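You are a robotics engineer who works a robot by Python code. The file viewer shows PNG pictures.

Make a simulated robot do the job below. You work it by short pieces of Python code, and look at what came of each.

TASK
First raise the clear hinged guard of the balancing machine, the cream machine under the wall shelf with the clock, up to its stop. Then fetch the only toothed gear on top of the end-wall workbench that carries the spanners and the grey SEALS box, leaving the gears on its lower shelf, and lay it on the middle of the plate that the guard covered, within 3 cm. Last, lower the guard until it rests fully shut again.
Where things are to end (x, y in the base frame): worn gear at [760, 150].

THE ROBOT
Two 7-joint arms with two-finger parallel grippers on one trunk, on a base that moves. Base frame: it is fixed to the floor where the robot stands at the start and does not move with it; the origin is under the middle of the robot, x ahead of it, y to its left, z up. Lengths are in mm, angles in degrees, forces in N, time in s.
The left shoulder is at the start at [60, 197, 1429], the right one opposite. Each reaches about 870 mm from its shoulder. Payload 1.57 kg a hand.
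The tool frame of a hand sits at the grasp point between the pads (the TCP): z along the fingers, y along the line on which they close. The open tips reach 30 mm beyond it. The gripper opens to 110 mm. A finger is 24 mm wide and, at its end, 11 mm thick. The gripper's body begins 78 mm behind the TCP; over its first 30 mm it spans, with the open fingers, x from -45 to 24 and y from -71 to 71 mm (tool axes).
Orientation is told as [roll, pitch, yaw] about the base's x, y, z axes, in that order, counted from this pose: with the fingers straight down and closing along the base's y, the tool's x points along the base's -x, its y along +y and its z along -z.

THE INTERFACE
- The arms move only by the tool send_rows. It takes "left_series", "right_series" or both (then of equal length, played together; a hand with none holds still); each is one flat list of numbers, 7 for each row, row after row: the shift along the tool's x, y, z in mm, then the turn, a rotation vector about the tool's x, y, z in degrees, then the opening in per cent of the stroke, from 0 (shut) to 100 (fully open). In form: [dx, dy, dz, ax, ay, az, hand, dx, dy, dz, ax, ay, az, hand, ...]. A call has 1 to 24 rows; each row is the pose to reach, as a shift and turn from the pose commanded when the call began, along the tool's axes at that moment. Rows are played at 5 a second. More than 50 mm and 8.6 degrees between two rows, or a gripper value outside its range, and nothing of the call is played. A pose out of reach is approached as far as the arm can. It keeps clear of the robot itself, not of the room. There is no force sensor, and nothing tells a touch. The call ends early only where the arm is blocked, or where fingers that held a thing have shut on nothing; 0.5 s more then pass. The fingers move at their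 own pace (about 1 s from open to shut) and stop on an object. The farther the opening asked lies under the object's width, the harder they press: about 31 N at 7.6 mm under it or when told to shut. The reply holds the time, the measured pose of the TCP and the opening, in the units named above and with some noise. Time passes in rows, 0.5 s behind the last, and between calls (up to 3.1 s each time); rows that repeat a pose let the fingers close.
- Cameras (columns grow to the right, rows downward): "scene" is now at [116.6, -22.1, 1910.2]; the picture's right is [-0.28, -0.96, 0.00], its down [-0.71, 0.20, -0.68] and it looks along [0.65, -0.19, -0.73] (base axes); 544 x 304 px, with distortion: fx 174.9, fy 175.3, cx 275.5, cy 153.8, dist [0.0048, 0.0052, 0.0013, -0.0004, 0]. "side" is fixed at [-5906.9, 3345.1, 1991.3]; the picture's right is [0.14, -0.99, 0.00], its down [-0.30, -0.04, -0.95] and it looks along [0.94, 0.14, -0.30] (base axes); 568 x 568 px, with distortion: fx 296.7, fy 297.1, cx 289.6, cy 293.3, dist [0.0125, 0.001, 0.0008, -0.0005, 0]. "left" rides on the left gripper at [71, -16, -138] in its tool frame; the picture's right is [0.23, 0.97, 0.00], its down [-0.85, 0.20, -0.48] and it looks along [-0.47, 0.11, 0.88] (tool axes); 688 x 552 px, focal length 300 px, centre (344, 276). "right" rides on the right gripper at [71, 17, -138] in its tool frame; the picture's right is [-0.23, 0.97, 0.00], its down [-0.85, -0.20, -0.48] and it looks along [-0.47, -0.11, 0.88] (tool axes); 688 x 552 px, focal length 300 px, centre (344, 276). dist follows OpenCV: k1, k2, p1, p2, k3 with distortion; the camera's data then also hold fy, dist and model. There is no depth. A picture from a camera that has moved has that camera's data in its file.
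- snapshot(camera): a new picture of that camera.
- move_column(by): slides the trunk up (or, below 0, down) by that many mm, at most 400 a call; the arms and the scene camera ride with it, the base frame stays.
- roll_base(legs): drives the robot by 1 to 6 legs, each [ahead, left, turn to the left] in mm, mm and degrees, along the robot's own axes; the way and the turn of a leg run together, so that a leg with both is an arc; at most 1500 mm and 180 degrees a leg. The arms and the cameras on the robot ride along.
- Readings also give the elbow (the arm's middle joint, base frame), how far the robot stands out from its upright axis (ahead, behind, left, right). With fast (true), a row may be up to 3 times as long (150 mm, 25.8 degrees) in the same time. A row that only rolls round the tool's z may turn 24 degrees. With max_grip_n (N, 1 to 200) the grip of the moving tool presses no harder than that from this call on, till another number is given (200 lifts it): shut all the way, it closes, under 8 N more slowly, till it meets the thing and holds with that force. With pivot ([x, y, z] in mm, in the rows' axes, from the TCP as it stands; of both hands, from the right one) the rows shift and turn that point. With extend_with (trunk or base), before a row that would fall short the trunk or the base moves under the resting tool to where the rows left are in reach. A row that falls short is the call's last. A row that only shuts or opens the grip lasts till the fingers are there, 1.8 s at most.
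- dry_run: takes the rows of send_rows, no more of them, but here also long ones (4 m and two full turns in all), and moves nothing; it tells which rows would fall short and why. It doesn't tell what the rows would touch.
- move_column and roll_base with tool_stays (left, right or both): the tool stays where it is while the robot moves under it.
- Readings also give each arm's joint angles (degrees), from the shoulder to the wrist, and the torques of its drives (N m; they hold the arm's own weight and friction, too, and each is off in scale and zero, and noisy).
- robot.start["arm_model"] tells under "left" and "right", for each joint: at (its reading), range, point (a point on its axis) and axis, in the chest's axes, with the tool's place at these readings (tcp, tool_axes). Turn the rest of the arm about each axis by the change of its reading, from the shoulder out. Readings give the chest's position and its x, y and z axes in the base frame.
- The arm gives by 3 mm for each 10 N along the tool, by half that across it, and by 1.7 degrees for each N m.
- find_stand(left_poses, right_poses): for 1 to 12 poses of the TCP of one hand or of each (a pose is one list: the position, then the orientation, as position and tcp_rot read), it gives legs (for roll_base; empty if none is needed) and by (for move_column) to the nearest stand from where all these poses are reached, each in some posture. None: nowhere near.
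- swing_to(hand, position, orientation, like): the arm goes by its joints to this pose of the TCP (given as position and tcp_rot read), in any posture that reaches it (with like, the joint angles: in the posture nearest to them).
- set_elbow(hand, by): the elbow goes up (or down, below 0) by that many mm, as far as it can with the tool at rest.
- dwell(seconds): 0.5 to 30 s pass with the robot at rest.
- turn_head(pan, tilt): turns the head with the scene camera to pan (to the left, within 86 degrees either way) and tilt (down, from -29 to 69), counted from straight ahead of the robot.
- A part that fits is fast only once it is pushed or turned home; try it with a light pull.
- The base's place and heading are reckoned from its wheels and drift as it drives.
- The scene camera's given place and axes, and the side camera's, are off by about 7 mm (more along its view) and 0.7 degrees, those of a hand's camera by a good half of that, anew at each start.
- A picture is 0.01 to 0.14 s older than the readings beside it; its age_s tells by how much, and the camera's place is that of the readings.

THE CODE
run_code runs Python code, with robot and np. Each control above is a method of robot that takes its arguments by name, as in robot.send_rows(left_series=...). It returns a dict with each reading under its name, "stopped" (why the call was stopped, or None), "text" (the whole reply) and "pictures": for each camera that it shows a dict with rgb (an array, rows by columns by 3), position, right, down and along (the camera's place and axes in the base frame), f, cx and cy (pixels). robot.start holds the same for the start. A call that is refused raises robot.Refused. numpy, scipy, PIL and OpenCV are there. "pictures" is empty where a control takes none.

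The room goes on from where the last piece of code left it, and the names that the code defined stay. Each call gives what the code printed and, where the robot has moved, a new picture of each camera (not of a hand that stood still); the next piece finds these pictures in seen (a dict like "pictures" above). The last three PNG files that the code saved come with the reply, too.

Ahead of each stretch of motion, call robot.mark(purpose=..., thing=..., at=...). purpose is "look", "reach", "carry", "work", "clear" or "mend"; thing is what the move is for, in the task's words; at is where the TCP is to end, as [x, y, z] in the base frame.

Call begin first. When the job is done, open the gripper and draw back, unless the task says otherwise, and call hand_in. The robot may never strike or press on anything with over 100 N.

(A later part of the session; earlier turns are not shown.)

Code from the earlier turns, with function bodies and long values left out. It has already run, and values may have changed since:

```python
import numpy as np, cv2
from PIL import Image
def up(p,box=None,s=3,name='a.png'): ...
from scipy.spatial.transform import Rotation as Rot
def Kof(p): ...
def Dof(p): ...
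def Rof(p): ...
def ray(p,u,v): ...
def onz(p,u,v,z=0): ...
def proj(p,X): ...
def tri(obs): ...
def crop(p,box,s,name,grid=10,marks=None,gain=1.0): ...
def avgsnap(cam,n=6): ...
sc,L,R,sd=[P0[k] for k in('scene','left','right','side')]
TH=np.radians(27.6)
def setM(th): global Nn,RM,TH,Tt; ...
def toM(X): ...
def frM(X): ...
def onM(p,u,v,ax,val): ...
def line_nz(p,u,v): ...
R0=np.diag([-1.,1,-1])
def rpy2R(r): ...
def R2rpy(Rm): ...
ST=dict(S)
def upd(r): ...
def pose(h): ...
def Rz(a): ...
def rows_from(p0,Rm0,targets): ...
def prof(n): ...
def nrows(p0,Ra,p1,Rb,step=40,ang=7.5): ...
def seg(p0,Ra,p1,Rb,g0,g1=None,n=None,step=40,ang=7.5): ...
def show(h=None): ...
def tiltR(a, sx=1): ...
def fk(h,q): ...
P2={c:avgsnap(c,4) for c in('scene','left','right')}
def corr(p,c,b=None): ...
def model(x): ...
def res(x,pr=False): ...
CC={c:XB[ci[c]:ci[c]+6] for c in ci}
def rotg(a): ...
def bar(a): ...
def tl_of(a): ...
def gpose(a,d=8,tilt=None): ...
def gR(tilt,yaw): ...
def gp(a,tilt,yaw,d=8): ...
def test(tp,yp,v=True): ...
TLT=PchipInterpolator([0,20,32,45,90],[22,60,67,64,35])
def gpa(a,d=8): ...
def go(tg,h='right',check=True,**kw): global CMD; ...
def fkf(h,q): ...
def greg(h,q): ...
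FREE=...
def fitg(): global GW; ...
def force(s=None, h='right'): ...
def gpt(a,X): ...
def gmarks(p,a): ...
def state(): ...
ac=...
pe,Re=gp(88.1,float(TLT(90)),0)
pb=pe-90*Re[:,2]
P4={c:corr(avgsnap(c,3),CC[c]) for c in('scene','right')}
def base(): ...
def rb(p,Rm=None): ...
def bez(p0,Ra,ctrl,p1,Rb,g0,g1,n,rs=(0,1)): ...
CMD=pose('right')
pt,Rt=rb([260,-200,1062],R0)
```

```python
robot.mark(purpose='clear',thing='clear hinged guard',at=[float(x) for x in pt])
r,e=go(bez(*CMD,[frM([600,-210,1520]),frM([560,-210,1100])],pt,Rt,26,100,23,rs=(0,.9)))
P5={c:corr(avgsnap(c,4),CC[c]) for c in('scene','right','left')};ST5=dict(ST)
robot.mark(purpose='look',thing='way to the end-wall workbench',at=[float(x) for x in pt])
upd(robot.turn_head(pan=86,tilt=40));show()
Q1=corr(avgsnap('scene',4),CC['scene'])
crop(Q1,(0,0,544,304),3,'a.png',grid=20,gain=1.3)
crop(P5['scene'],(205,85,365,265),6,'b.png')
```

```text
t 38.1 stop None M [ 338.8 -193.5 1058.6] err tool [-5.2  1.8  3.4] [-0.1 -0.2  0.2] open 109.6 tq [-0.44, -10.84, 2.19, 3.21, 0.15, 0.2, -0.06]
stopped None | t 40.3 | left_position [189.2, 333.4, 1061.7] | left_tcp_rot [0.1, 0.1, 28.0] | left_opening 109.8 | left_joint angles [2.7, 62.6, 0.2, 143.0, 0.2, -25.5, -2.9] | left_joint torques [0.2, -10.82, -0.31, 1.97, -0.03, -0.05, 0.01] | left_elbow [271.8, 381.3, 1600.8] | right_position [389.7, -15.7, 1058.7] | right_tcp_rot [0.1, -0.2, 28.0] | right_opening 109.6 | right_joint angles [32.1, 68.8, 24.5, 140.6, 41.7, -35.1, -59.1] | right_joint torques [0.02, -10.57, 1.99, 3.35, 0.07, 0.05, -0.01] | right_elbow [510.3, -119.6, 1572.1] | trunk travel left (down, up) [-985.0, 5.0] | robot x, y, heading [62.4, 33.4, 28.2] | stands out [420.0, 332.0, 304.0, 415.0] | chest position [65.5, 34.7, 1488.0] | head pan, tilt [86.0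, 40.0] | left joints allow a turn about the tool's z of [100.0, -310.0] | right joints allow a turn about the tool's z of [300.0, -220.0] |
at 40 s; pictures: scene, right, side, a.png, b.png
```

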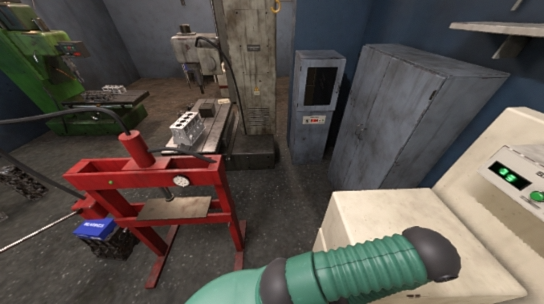

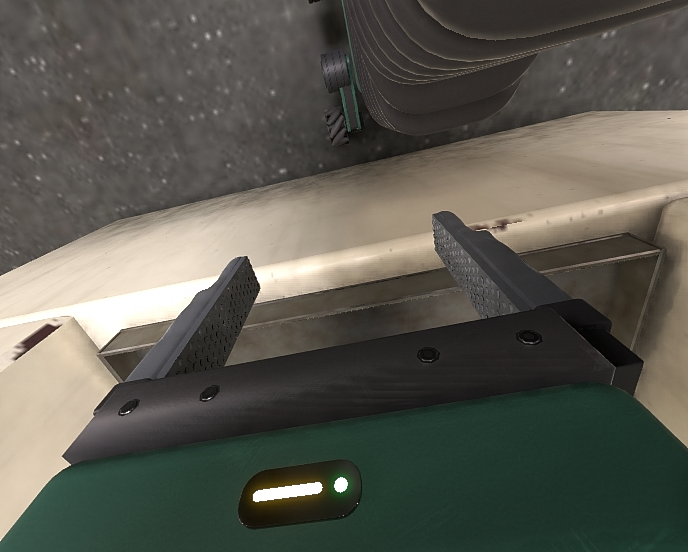

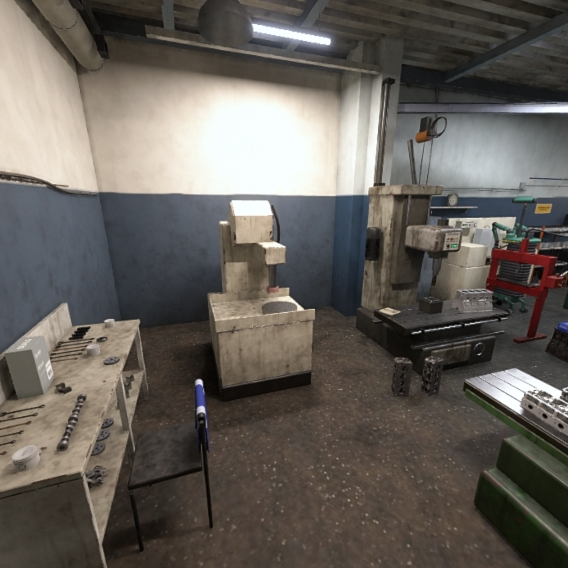

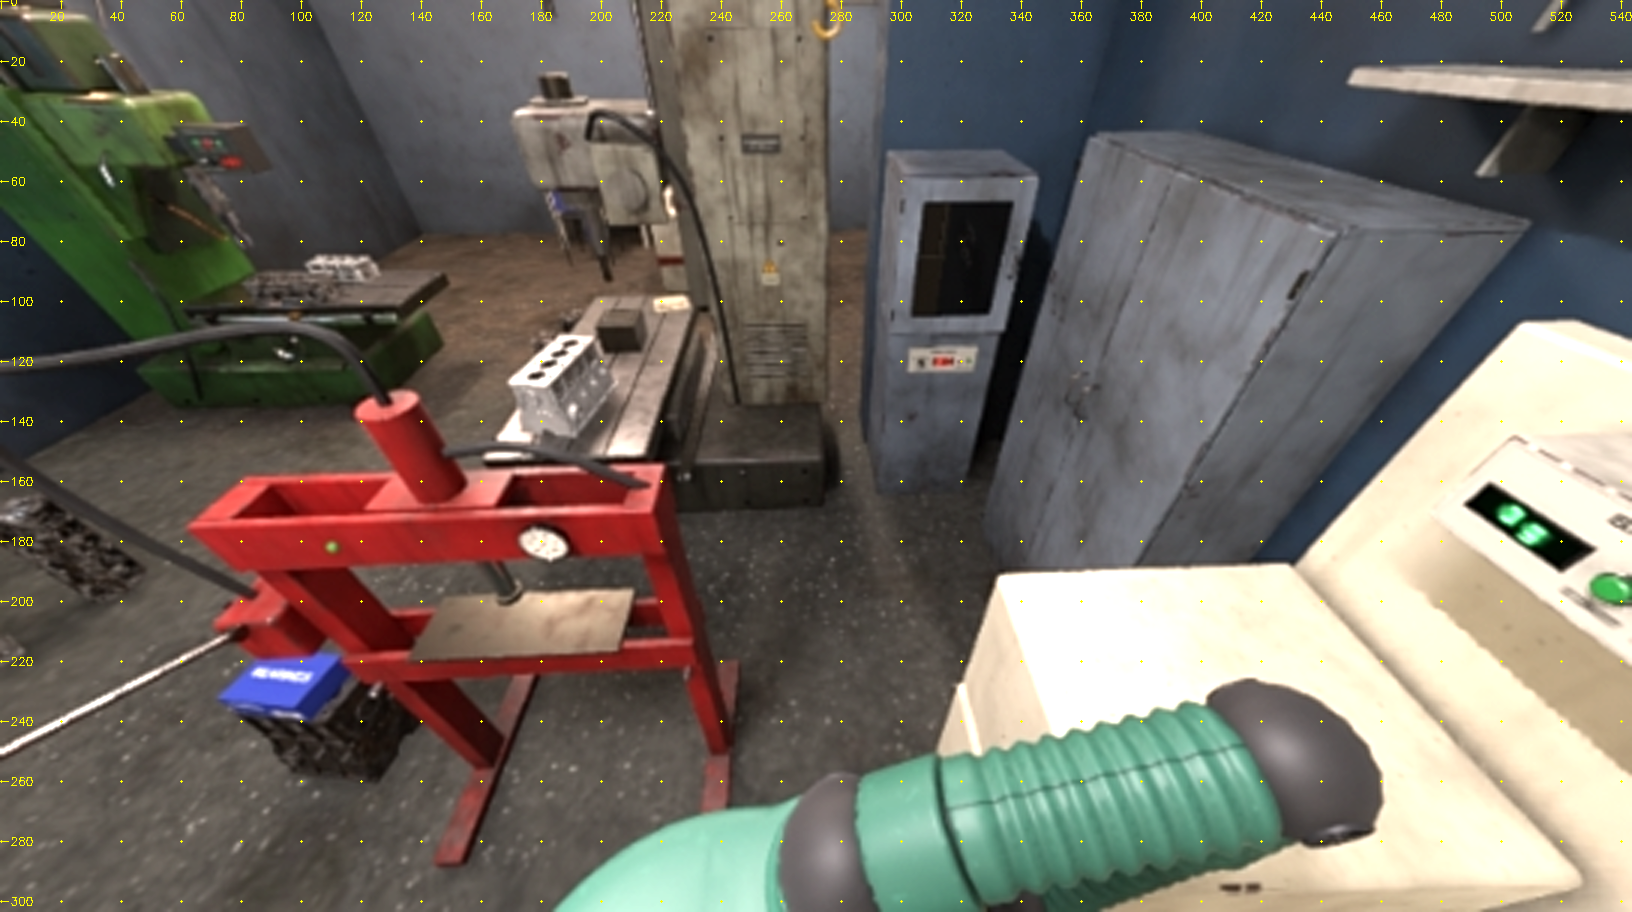

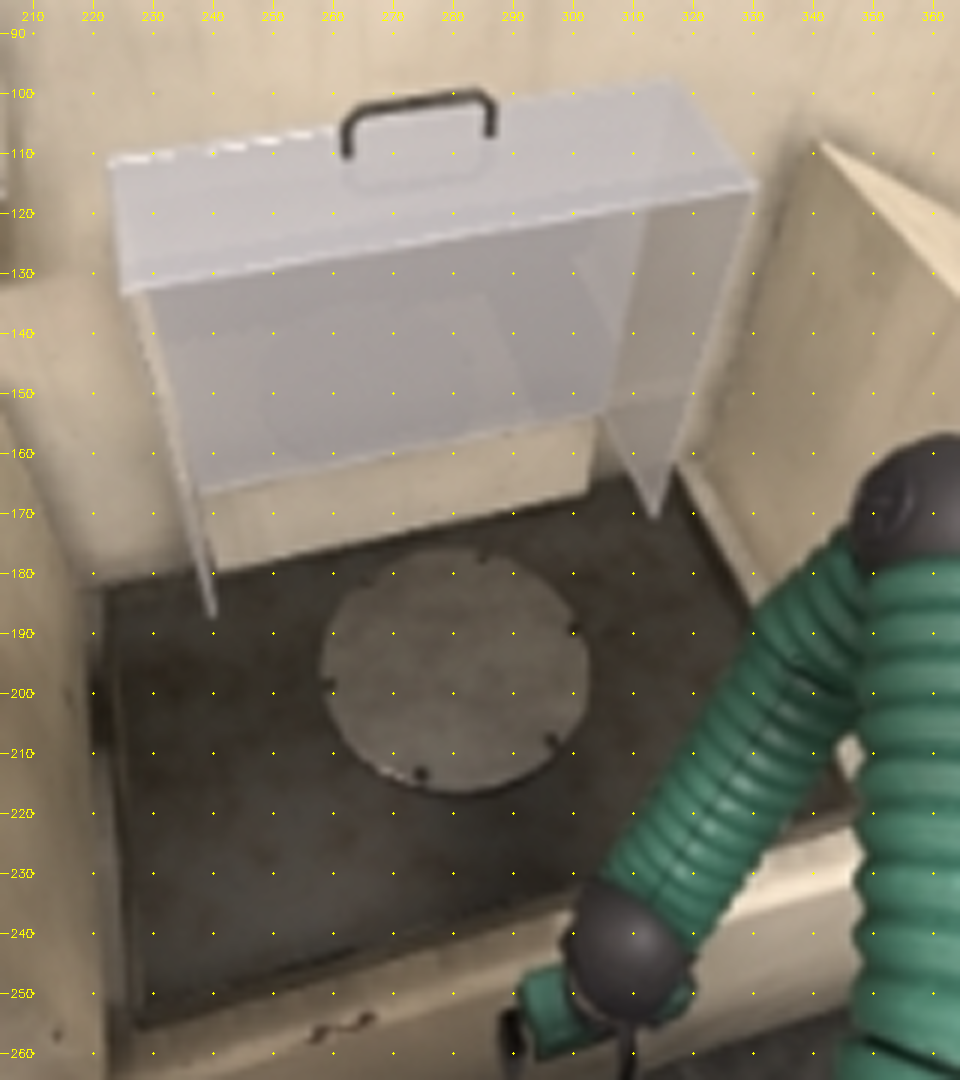

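```python
def topview(ps,name,nr=(-4500,1500),tr=(-2500,7000),res_=8,z=0,gain=1.5,draw=None):
    ns=np.arange(nr[0],nr[1],res_);ts=np.arange(tr[1],tr[0],-res_)
    NN,TT=np.meshgrid(ns,ts);X=frM(np.stack([NN.ravel(),TT.ravel(),np.full(NN.size,z)],1));outs=[]
    for p in ps:
        c=(X-p['position'])@Rof(p).T;ok=c[:,2]>50;x=c[:,0]/np.maximum(c[:,2],1);y=c[:,1]/np.maximum(c[:,2],1);r2=x*x+y*y;D=Dof(p)
        k=1+D[0]*r2+D[1]*r2*r2;xd=x*k+2*D[2]*x*y+D[3]*(r2+2*x*x);yd=y*k+D[2]*(r2+2*y*y)+2*D[3]*x*y
        u=np.where(ok&(r2<5),p['f']*xd+p['cx'],-9);v=np.where(ok,p.get('fy',p['f'])*yd+p['cy'],-9)
        im=cv2.remap(p['rgb'],u.reshape(NN.shape).astype('f4'),v.reshape(NN.shape).astype('f4'),cv2.INTER_LINEAR)
        im=np.clip(255*(im/255.)**(1/gain),0,255).astype(np.uint8).copy()
        px=lambda n,t:(int((n-nr[0])/res_),int((tr[1]-t)/res_))
        for n in range(-10000,10000,500):
            for t in range(-10000,10000,500):
                cv2.drawMarker(im,px(n,t),(255,255,0),cv2.MARKER_CROSS,5,1)
            cv2.putText(im,str(n),(px(n,0)[0]-18,12),0,.36,(0,255,255),1);cv2.putText(im,str(n),(0,px(0,n)[1]+4),0,.36,(0,255,255),1)
        if draw is not None:
            for poly in draw: cv2.polylines(im,[np.array([px(*q[:2]) for q in poly])],True,(0,255,0),1)
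        outs.append(im)
    Image.fromarray(np.hstack(outs)).save(name)
topview([Q1,sd],'a.png')
topview([corr(P2['scene'],CC['scene']),P5['left']],'b.png',nr=(-3000,1500),tr=(-3000,1500),res_=6)
X,e=tri([(Q1,79,211),(sd,560,275)]);print('lever root',toM(X),e)
for z in (750,850,950,1050,1150): print(z,onM(Q1,0,250,2,z),proj(sd,frM(onM(Q1,0,250,2,z))))
X,e=tri([(Q1,63,175),(sd,556.5,257)]);print('press top corner',toM(X),e)
X,e=tri([(Q1,148,91),(sd,465,380)]);print('green table',toM(X),e)
X,e=tri([(Q1,162,152),(sd,508,313)]);print('drill table',toM(X),e)
for nm,uv in dict(f1=(145,288),f2=(155,288),f3=(173,225),blk=(125,260),blk2=(97,257),blk3=(35,201),blk4=(48,191),green=(128,135),green2=(147,114),drill=(274,169)).items(): print(nm,onM(Q1,*uv,2,0))
```

```text
lever root [-1091.1   776.3   982.6] [0.1, 0.1]
750 [-1632.2   683.6   750. ] [[609.9 302.1]]
850 [-1490.4   635.5   850. ] [[600.3 291. ]]
950 [-1348.6   587.3   950. ] [[591.3 280.6]]
1050 [-1206.8   539.2  1050. ] [[582.8 270.8]]
1150 [-1065.    491.1  1150. ] [[574.7 261.5]]
press top corner [-1039.2   845.1  1236.2] [9.2, 9.2]
green table [-2251.   3729.5   650. ] [6.8, 6.8]
drill table [-1207.5  1827.8   589.2] [5.8, 5.8]
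f1 [-1057.6   593.6     0. ]
f2 [-967.   587.3    0. ]
f3 [-1041.3  1187.      0. ]
blk [-1377.9   842.1     0. ]
blk2 [-1676.7   891.1     0. ]
blk3 [-2943.8  1644.2     0. ]
blk4 [-2932.2  1801.7     0. ]
green [-2657.2  3144.2     0. ]
green2 [-2723.2  4022.1    -0. ]
drill [ 190.4 2037.3   -0. ]
at 40 s; pictures: a.png, b.png
```

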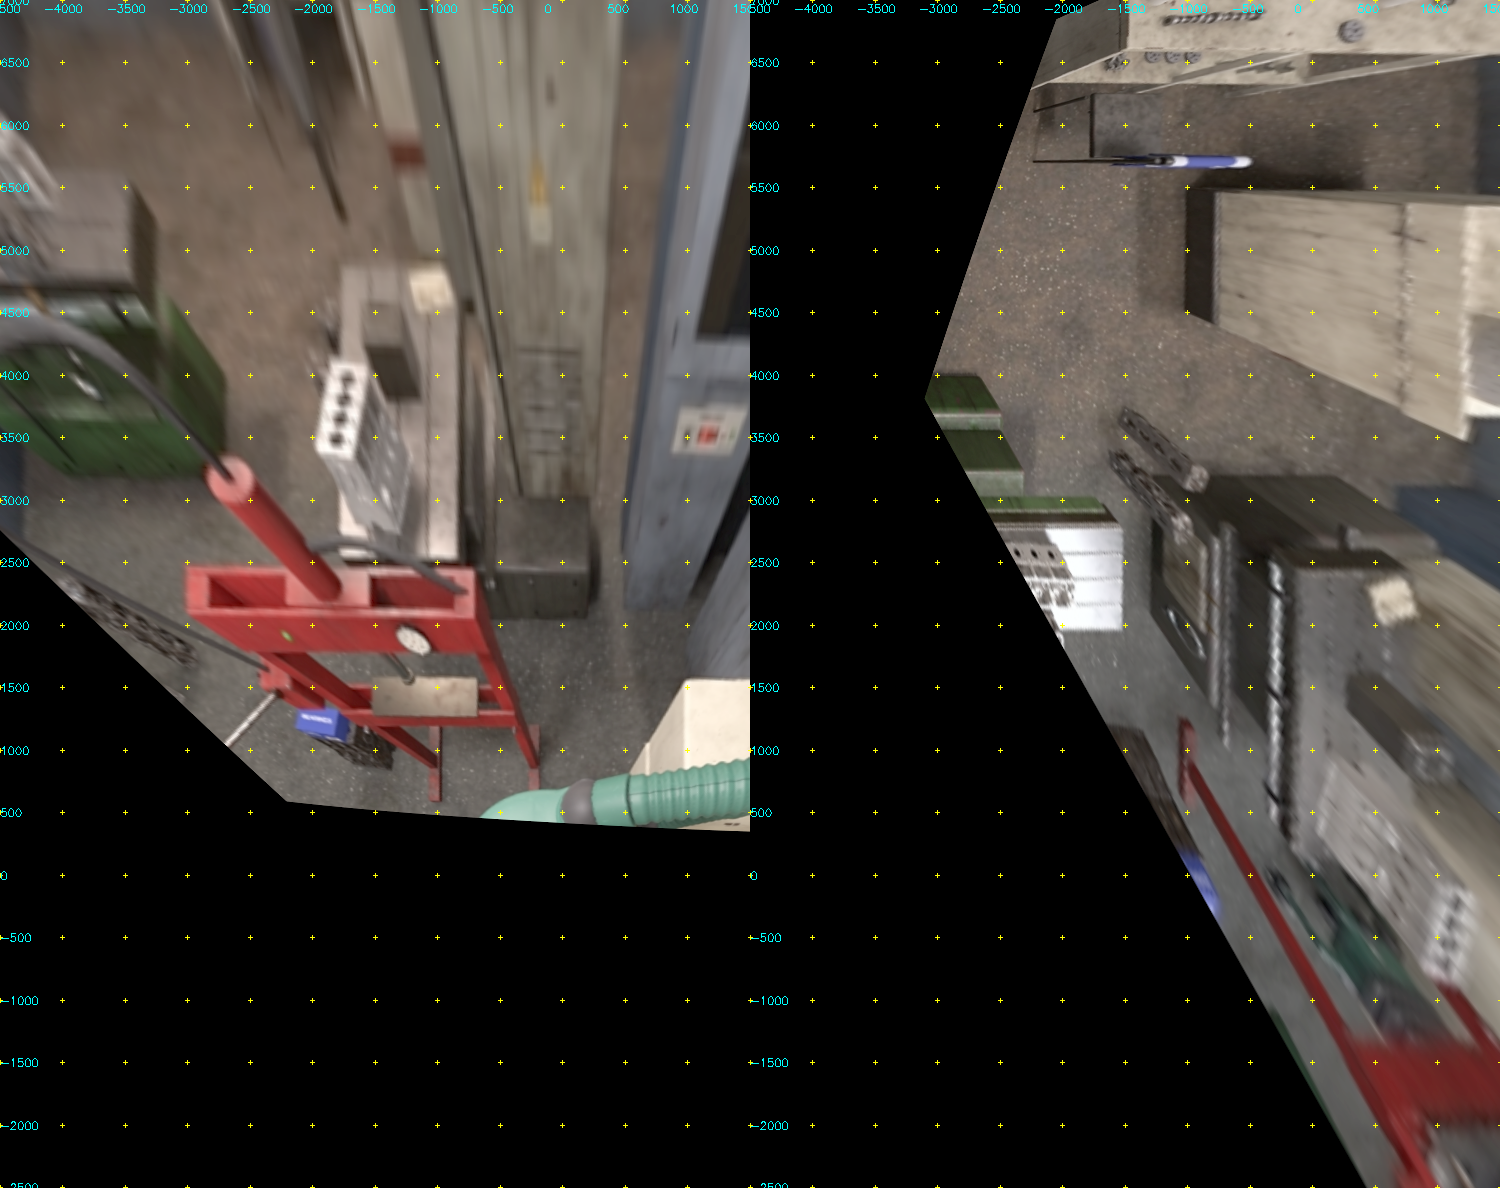

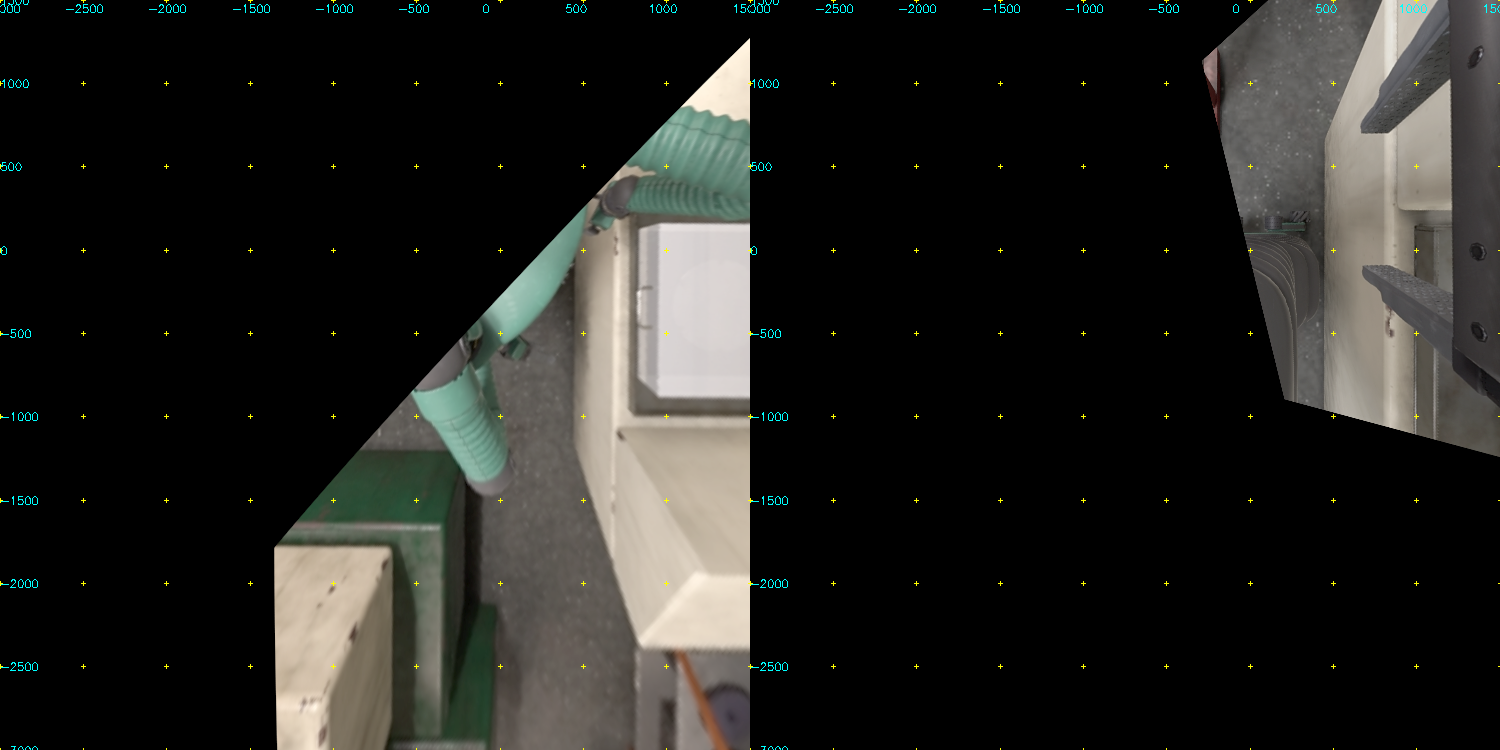

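```python
def baseM():
    x,y,h=ST['robot x, y, heading'];m=toM([x,y,0]);return np.array([m[0],m[1],(h-np.degrees(TH)+90)%360-90])
def legs_to(wps,start=None):
    c=baseM() if start is None else np.array(start,float);out=[]
    for w in wps:
        w=np.array(w,float);dth=(w[2]-c[2]+180)%360-180;h=np.radians(dth)/2
        d=Rz(-(c[2]+dth/2))@np.r_[w[:2]-c[:2],0]/np.sinc(h/np.pi)
        out.append([round(float(d[0]),1),round(float(d[1]),1),round(float(dth),2)]);c=w
    return out
def drive(wps):
    lg=legs_to(wps);print(lg);r=upd(robot.roll_base(legs=lg));print('stopped',r['stopped'],'t',ST['t'],'base',baseM(),ST['stands out']);return r
def snap(c='scene',n=4):
    p=avgsnap(c,n);return corr(p,CC[c]) if c in CC else p
GEAR0=frM([-1280,6300,800])
robot.mark(purpose='reach',thing='toothed gear on the end-wall workbench',at=[float(x) for x in GEAR0])
r=drive([(-90,-50,8),(-260,-200,100)]);print(r['text'][:300])
Q2=snap();SD2=snap('side');B2=baseM()
crop(Q2,(0,0,544,304),3,'a.png',grid=20,gain=1.3)
topview([Q2],'b.png',nr=(-5000,500),tr=(-2500,4000),res_=6)
```

```text
[[-164.3, -38.5, 7.2], [-247.0, 55.1, 92.0]]
stopped None t 45.5 base [-266.8 -206.5  100.4] [419.0, 332.0, 296.0, 413.0]
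t: 45.5
left_position: [-460.5, -233.8, 1062.1]
left_tcp_rot: [-0.1, 0.1, 127.6]
left_opening: 109.8
left_joint angles: [2.8, 62.6, 0.2, 142.9, 0.2, -25.5, -2.9]
left_joint torques: [-0.65, -11.34, -0.34, 1.57, 0.07, 0.04, 0.03]
left_elbow: [-525.9, -155.6, 1601.4]
right_position: [-148.3, 23.1, 105
at 46 s; pictures: scene, right, left, side, a.png, b.png
```

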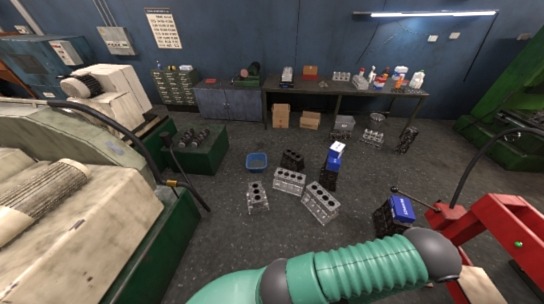

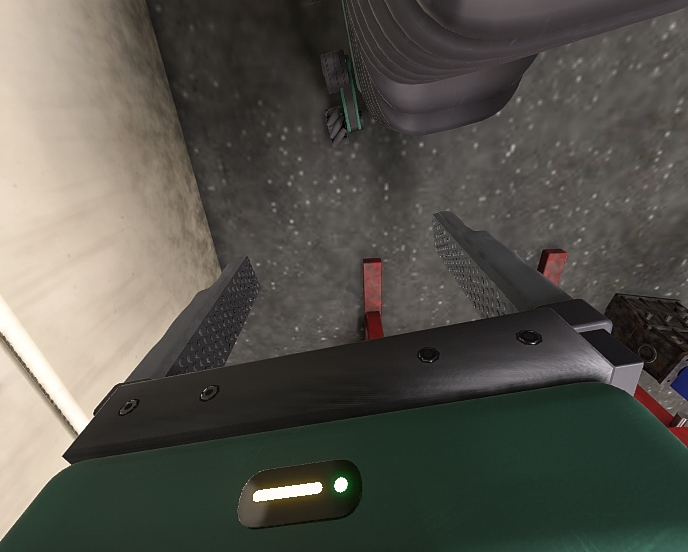

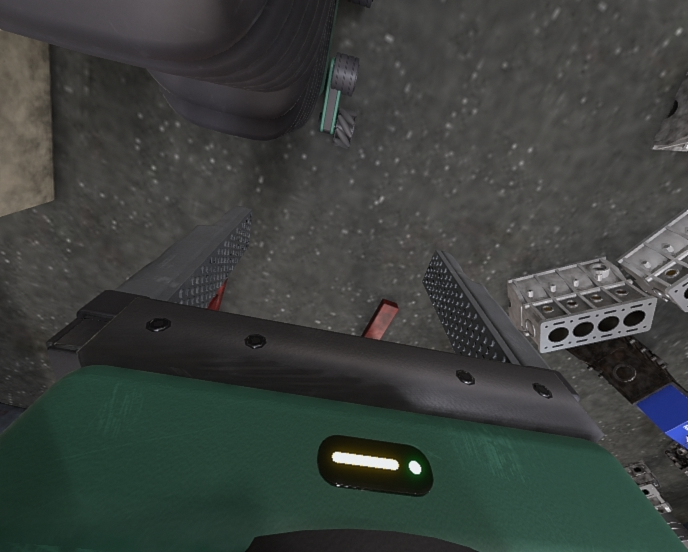

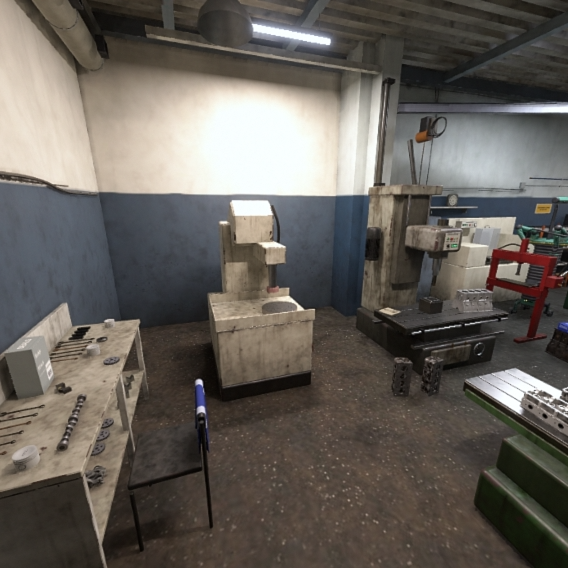

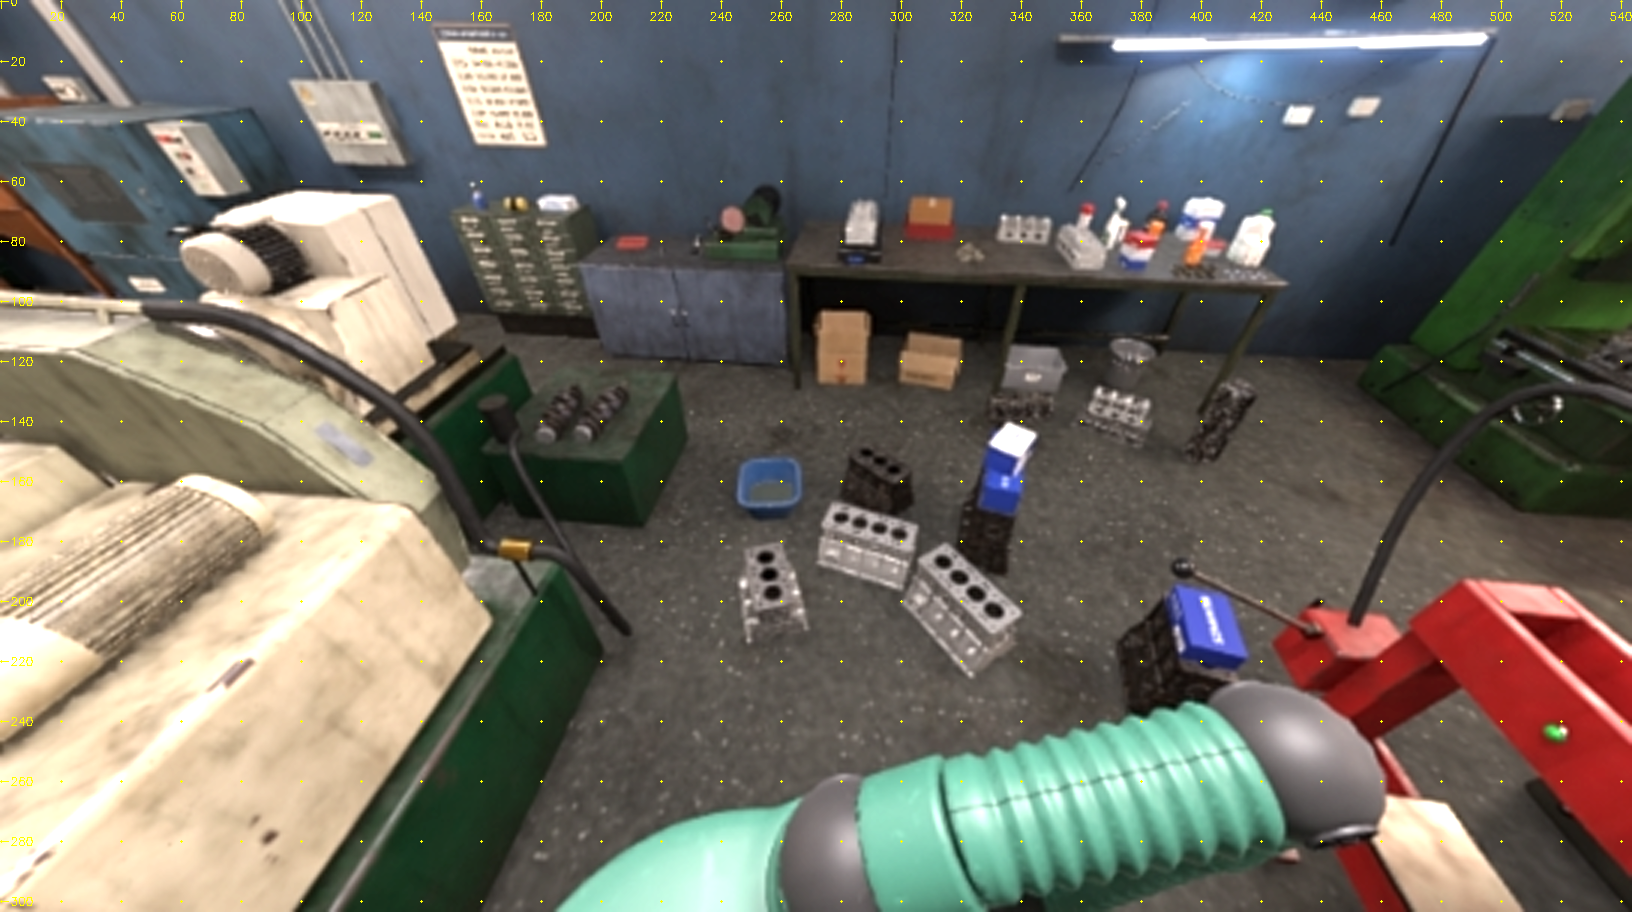

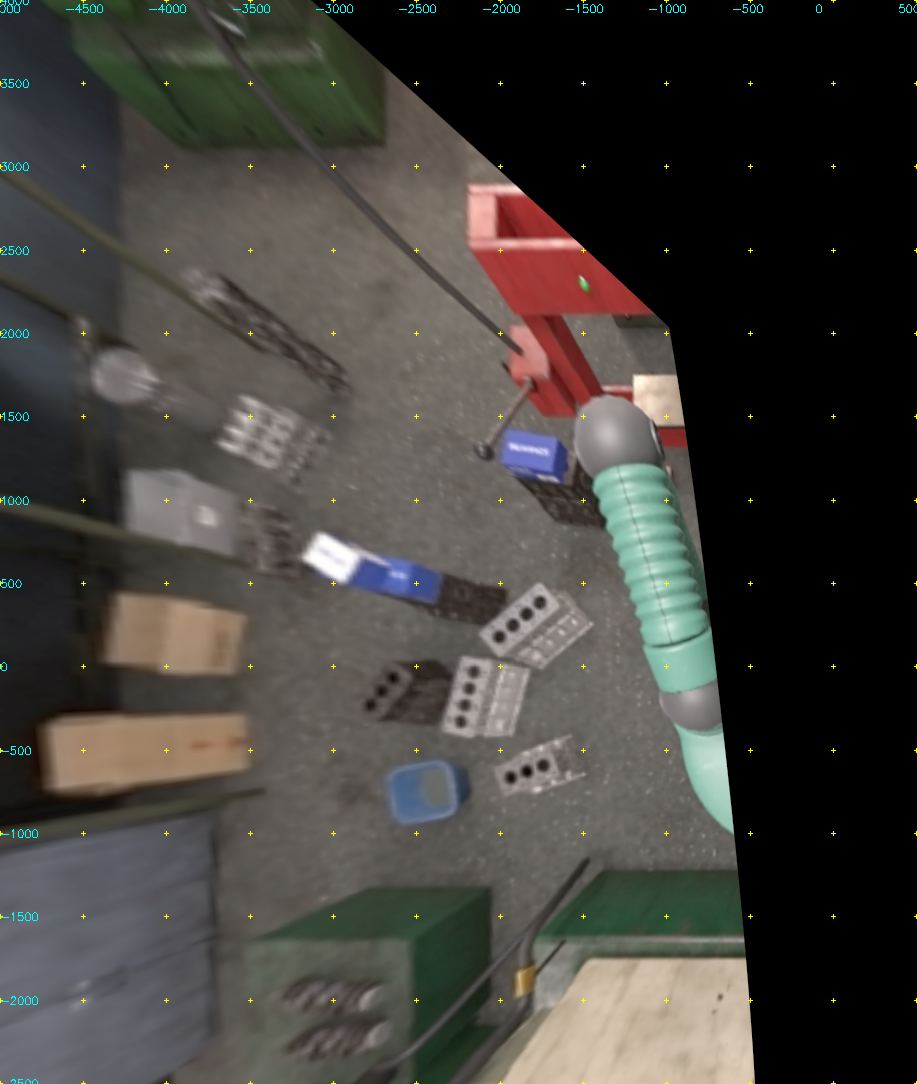

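```python
L2=snap('left');R2=snap('right')
def toR(X):
    o,Rb=base();return Rb.T@(np.array(X)-o)
crop(L2,(120,0,420,180),4,'a.png',grid=20,gain=2)
crop(R2,(280,0,580,180),4,'b.png',grid=20,gain=1.6)
for z in (0,50,100,200,300): print(z,'Lwheel',toR(onz(L2,355,128,z)),'Lhub',toR(onz(L2,360,72,z)),'Rwheel',toR(onz(R2,324,125,z)),'Rhub',toR(onz(R2,320,70,z)))
print('foot',onM(R2,363,258,2,30),onM(R2,382,258,2,30),onM(R2,366,312,2,50),'machine corner',onM(R2,222,268,2,0),onM(L2,54,200,2,0),onM(R2,148,0,2,0))
X,e=tri([(Q2,394,188.5),(Q1,-8,254)]);print('knob',toM(X),e)
for nm,uv in dict(top_near=(218,169),top_far=(221,154.5),top_farL=(82,159)).items(): print(nm,onM(Q1,*uv,2,1236))
for nm,uv in dict(foot_far=(246,220),foot_mid=(242,268),post=(243,251),footL_far=(179,225)).items(): print(nm,onM(Q1,*uv,2,50))
print('housing',tri([(Q1,333,191),(sd,468,246.5)]),toM(tri([(Q1,333,191),(sd,468,246.5)])[0]),onM(Q1,333,191,0,455),onM(Q1,320,228,2,815))
for nm,uv in dict(cab=(328,178),cab2=(333,190),cab3=(292,164),drill=(274,169),drill2=(225,170)).items(): print(nm,onM(Q1,*uv,2,0))
crop(SD2,(468,190,568,350),8,'c.png',gain=1.4)
```

```text
0 Lwheel [218.8 238.4   0. ] Lhub [ 53.  214.2   0. ] Rwheel [ 217.4 -253.8    0. ] Rhub [  57.8 -224.     0. ]
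50 Lwheel [217.3 236.4  50. ] Lhub [ 58.3 213.2  50. ] Rwheel [ 216.3 -250.7   50. ] Rhub [  63.3 -222.2   50. ]
100 Lwheel [215.7 234.5 100. ] Lhub [ 63.6 212.3 100. ] Rwheel [ 215.1 -247.6  100. ] Rhub [  68.9 -220.3  100. ]
200 Lwheel [212.5 230.5 200. ] Lhub [ 74.2 210.4 200. ] Rwheel [ 212.9 -241.4  200. ] Rhub [  80.  -216.6  200. ]
300 Lwheel [209.3 226.6 300. ] Lhub [ 84.9 208.4 300. ] Rwheel [ 210.7 -235.2  300. ] Rhub [  91.1 -212.9  300. ]
foot [-182.5  569.4   30. ] [-264.   573.8   30. ] [-189.6  838.9   50. ] machine corner [446.7 599.2   0. ] [459.7 680.8   0. ] [ 444.6 -309.9    0. ]
knob [-1163.8   500.4  1082.2] [8.8, 8.8]
top_near [-190.6  841.7 1236. ]
top_far [-196.9  974.  1236. ]
top_farL [-1055.8   981.1  1236. ]
foot_far [-179.9 1171.6   50. ]
foot_mid [-181.1  681.6   50. ]
post [-185.1  833.3   50. ]
footL_far [-943.6 1155.1   50. ]
housing (array([ 100.2,  844.1, 1158.2]), [0.3, 0.3]) [ 477.4  703.3 1158.2] [ 455.   665.6 1209.1] [446.5 657.5 815. ]
cab [ 989.7 1805.4    0. ]
cab2 [ 996.9 1582.6    0. ]
cab3 [ 488.9 2134.6    0. ]
drill [ 190.4 2037.3   -0. ]
drill2 [-579.8 2058.7    0. ]
at 46 s; pictures: a.png, b.png, c.png
```

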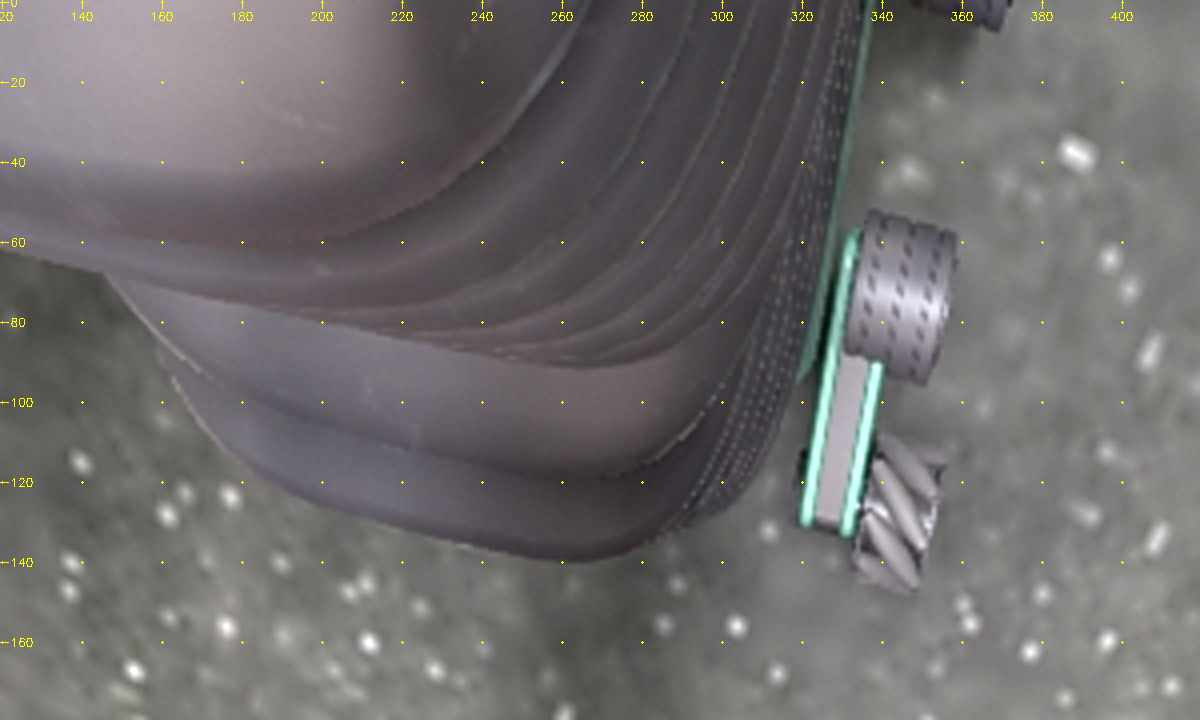

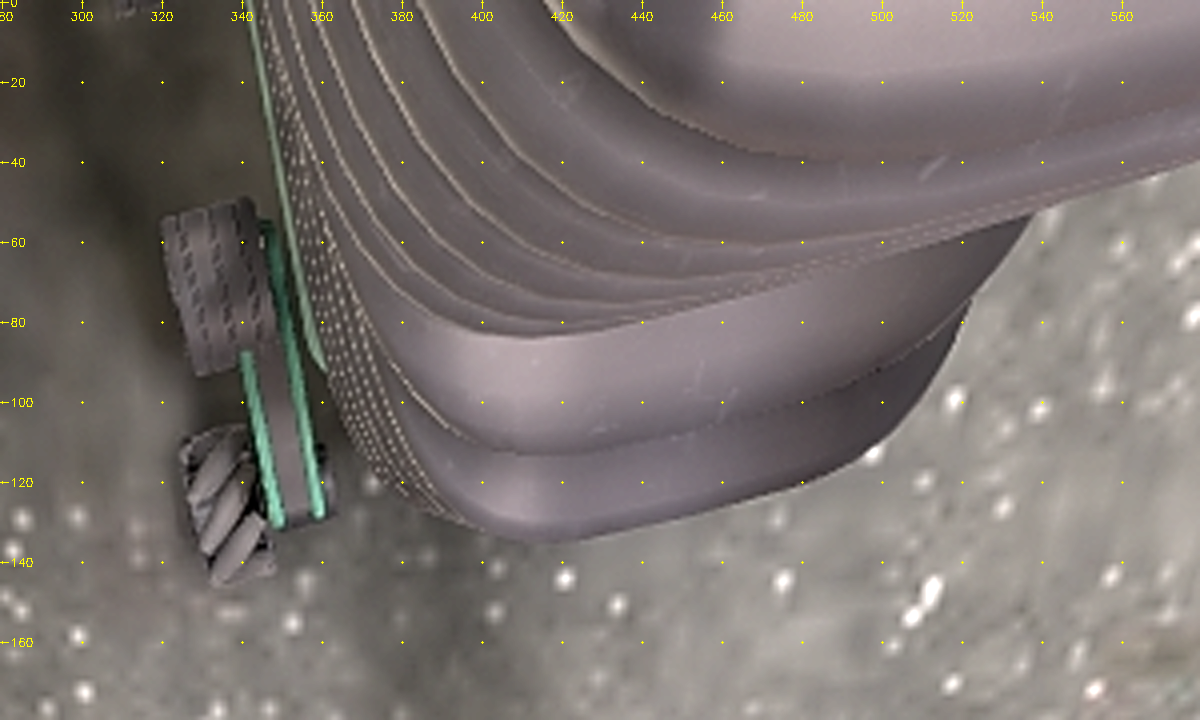

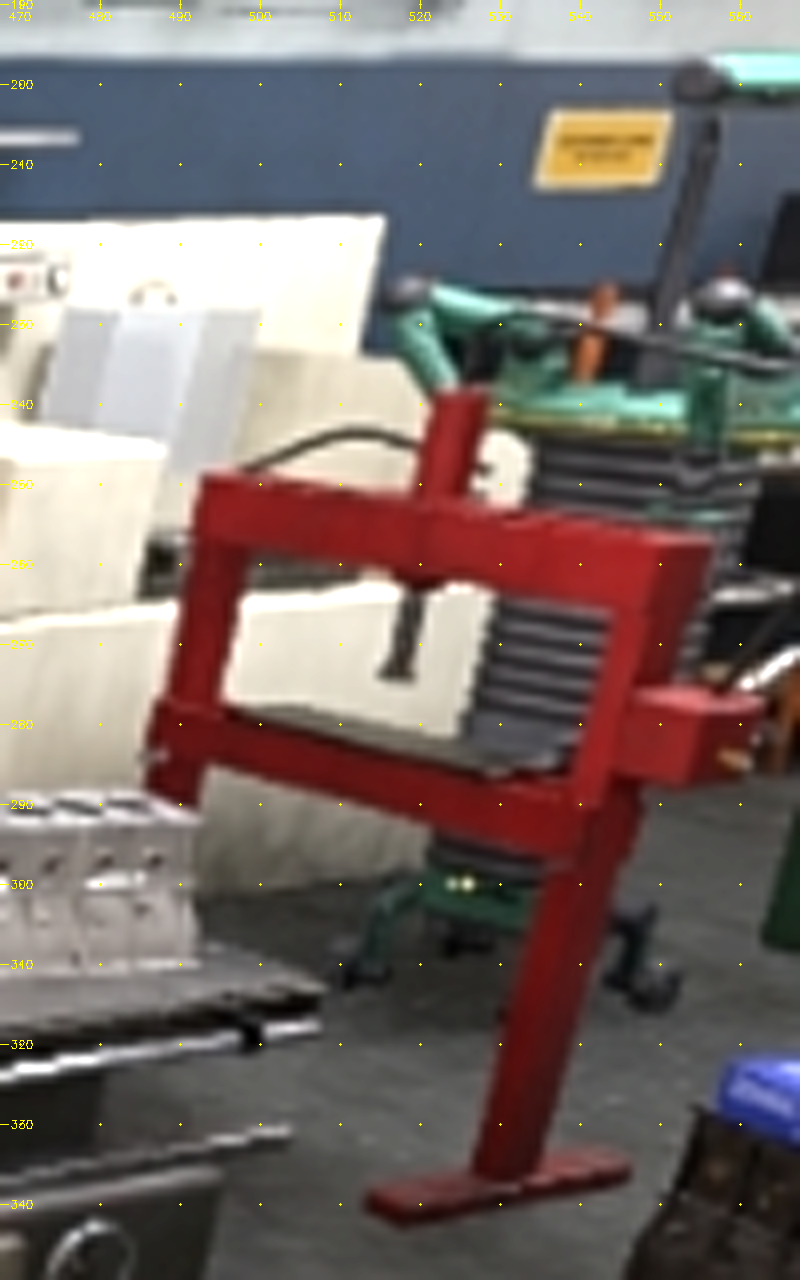

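```python
robot.mark(purpose='reach',thing='toothed gear on the end-wall workbench (arms drawn in for the narrow aisle)',at=[float(x) for x in GEAR0])
pl,Rl=pose('left');pr,Rr=pose('right')
sl=seg(pl,Rl,*rb([285,120,1075],R0),100,n=5);sr=seg(pr,Rr,*rb([285,-120,1075],R0),100,n=5)
kw=dict(left_series=rows_from(pl,Rl,sl),right_series=rows_from(pr,Rr,sr))
d=robot.dry_run(**kw)['text'];print(d)
if d.startswith('every'):
    upd(robot.send_rows(**kw));print(ST['stands out'],toR(ST['right_elbow']),toR(ST['left_elbow']))
    if ST['stands out'][3]>315:
        upd(robot.set_elbow(hand='right',by=40));print(ST['stands out'],toR(ST['right_elbow']))
    upd(robot.turn_head(pan=0,tilt=45));show()
    Q3=snap();crop(Q3,(0,0,544,304),3,'a.png',grid=20,gain=1.3)
```

```text
every row is in reach
[415.0, 331.0, 296.0, 344.0] [ 348.4 -277.4 1580.9] [ 332.4  121.2 1629.2]
[413.0, 331.0, 296.0, 303.0] [ 343.5 -187.9 1615.8]
stopped None | t 49.9 | left_position [-410.2, -150.9, 1073.8] | left_tcp_rot [0.0, 0.2, 127.6] | left_opening 109.8 | left_joint angles [-14.2, 57.5, 4.5, 137.3, 14.5, -15.3, 2.7] | left_joint torques [0.33, -11.7, -0.15, 0.86, -0.12, 0.05, -0.02] | left_elbow [-445.0, -122.2, 1625.8] | right_position [-220.9, -5.2, 1076.3] | right_tcp_rot [0.0, -0.2, 127.7] | right_opening 109.6 | right_joint angles [-0.4, 59.4, 15.9, 137.5, 40.7, -21.1, -30.3] | right_joint torques [0.28, -11.01, 1.61, 2.5, 0.09, 0.13, -0.05] | right_elbow [-205.1, 82.7, 1617.8] | trunk travel left (down, up) [-984.0, 6.0] | robot x, y, heading [-142.0, -305.8, 127.8] | stands out [414.0, 331.0, 296.0, 303.0] | chest position [-143.3, -303.8, 1487.5] | head pan, tilt [0.1, 45.0] | left joints allow a turn about the tool's z of [90.0, -280.0] | right joints allow a turn about the tool's z of [280.0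, -220.0] | cut short leg 2 |
at 50 s; pictures: scene, right, left, side, a.png
```

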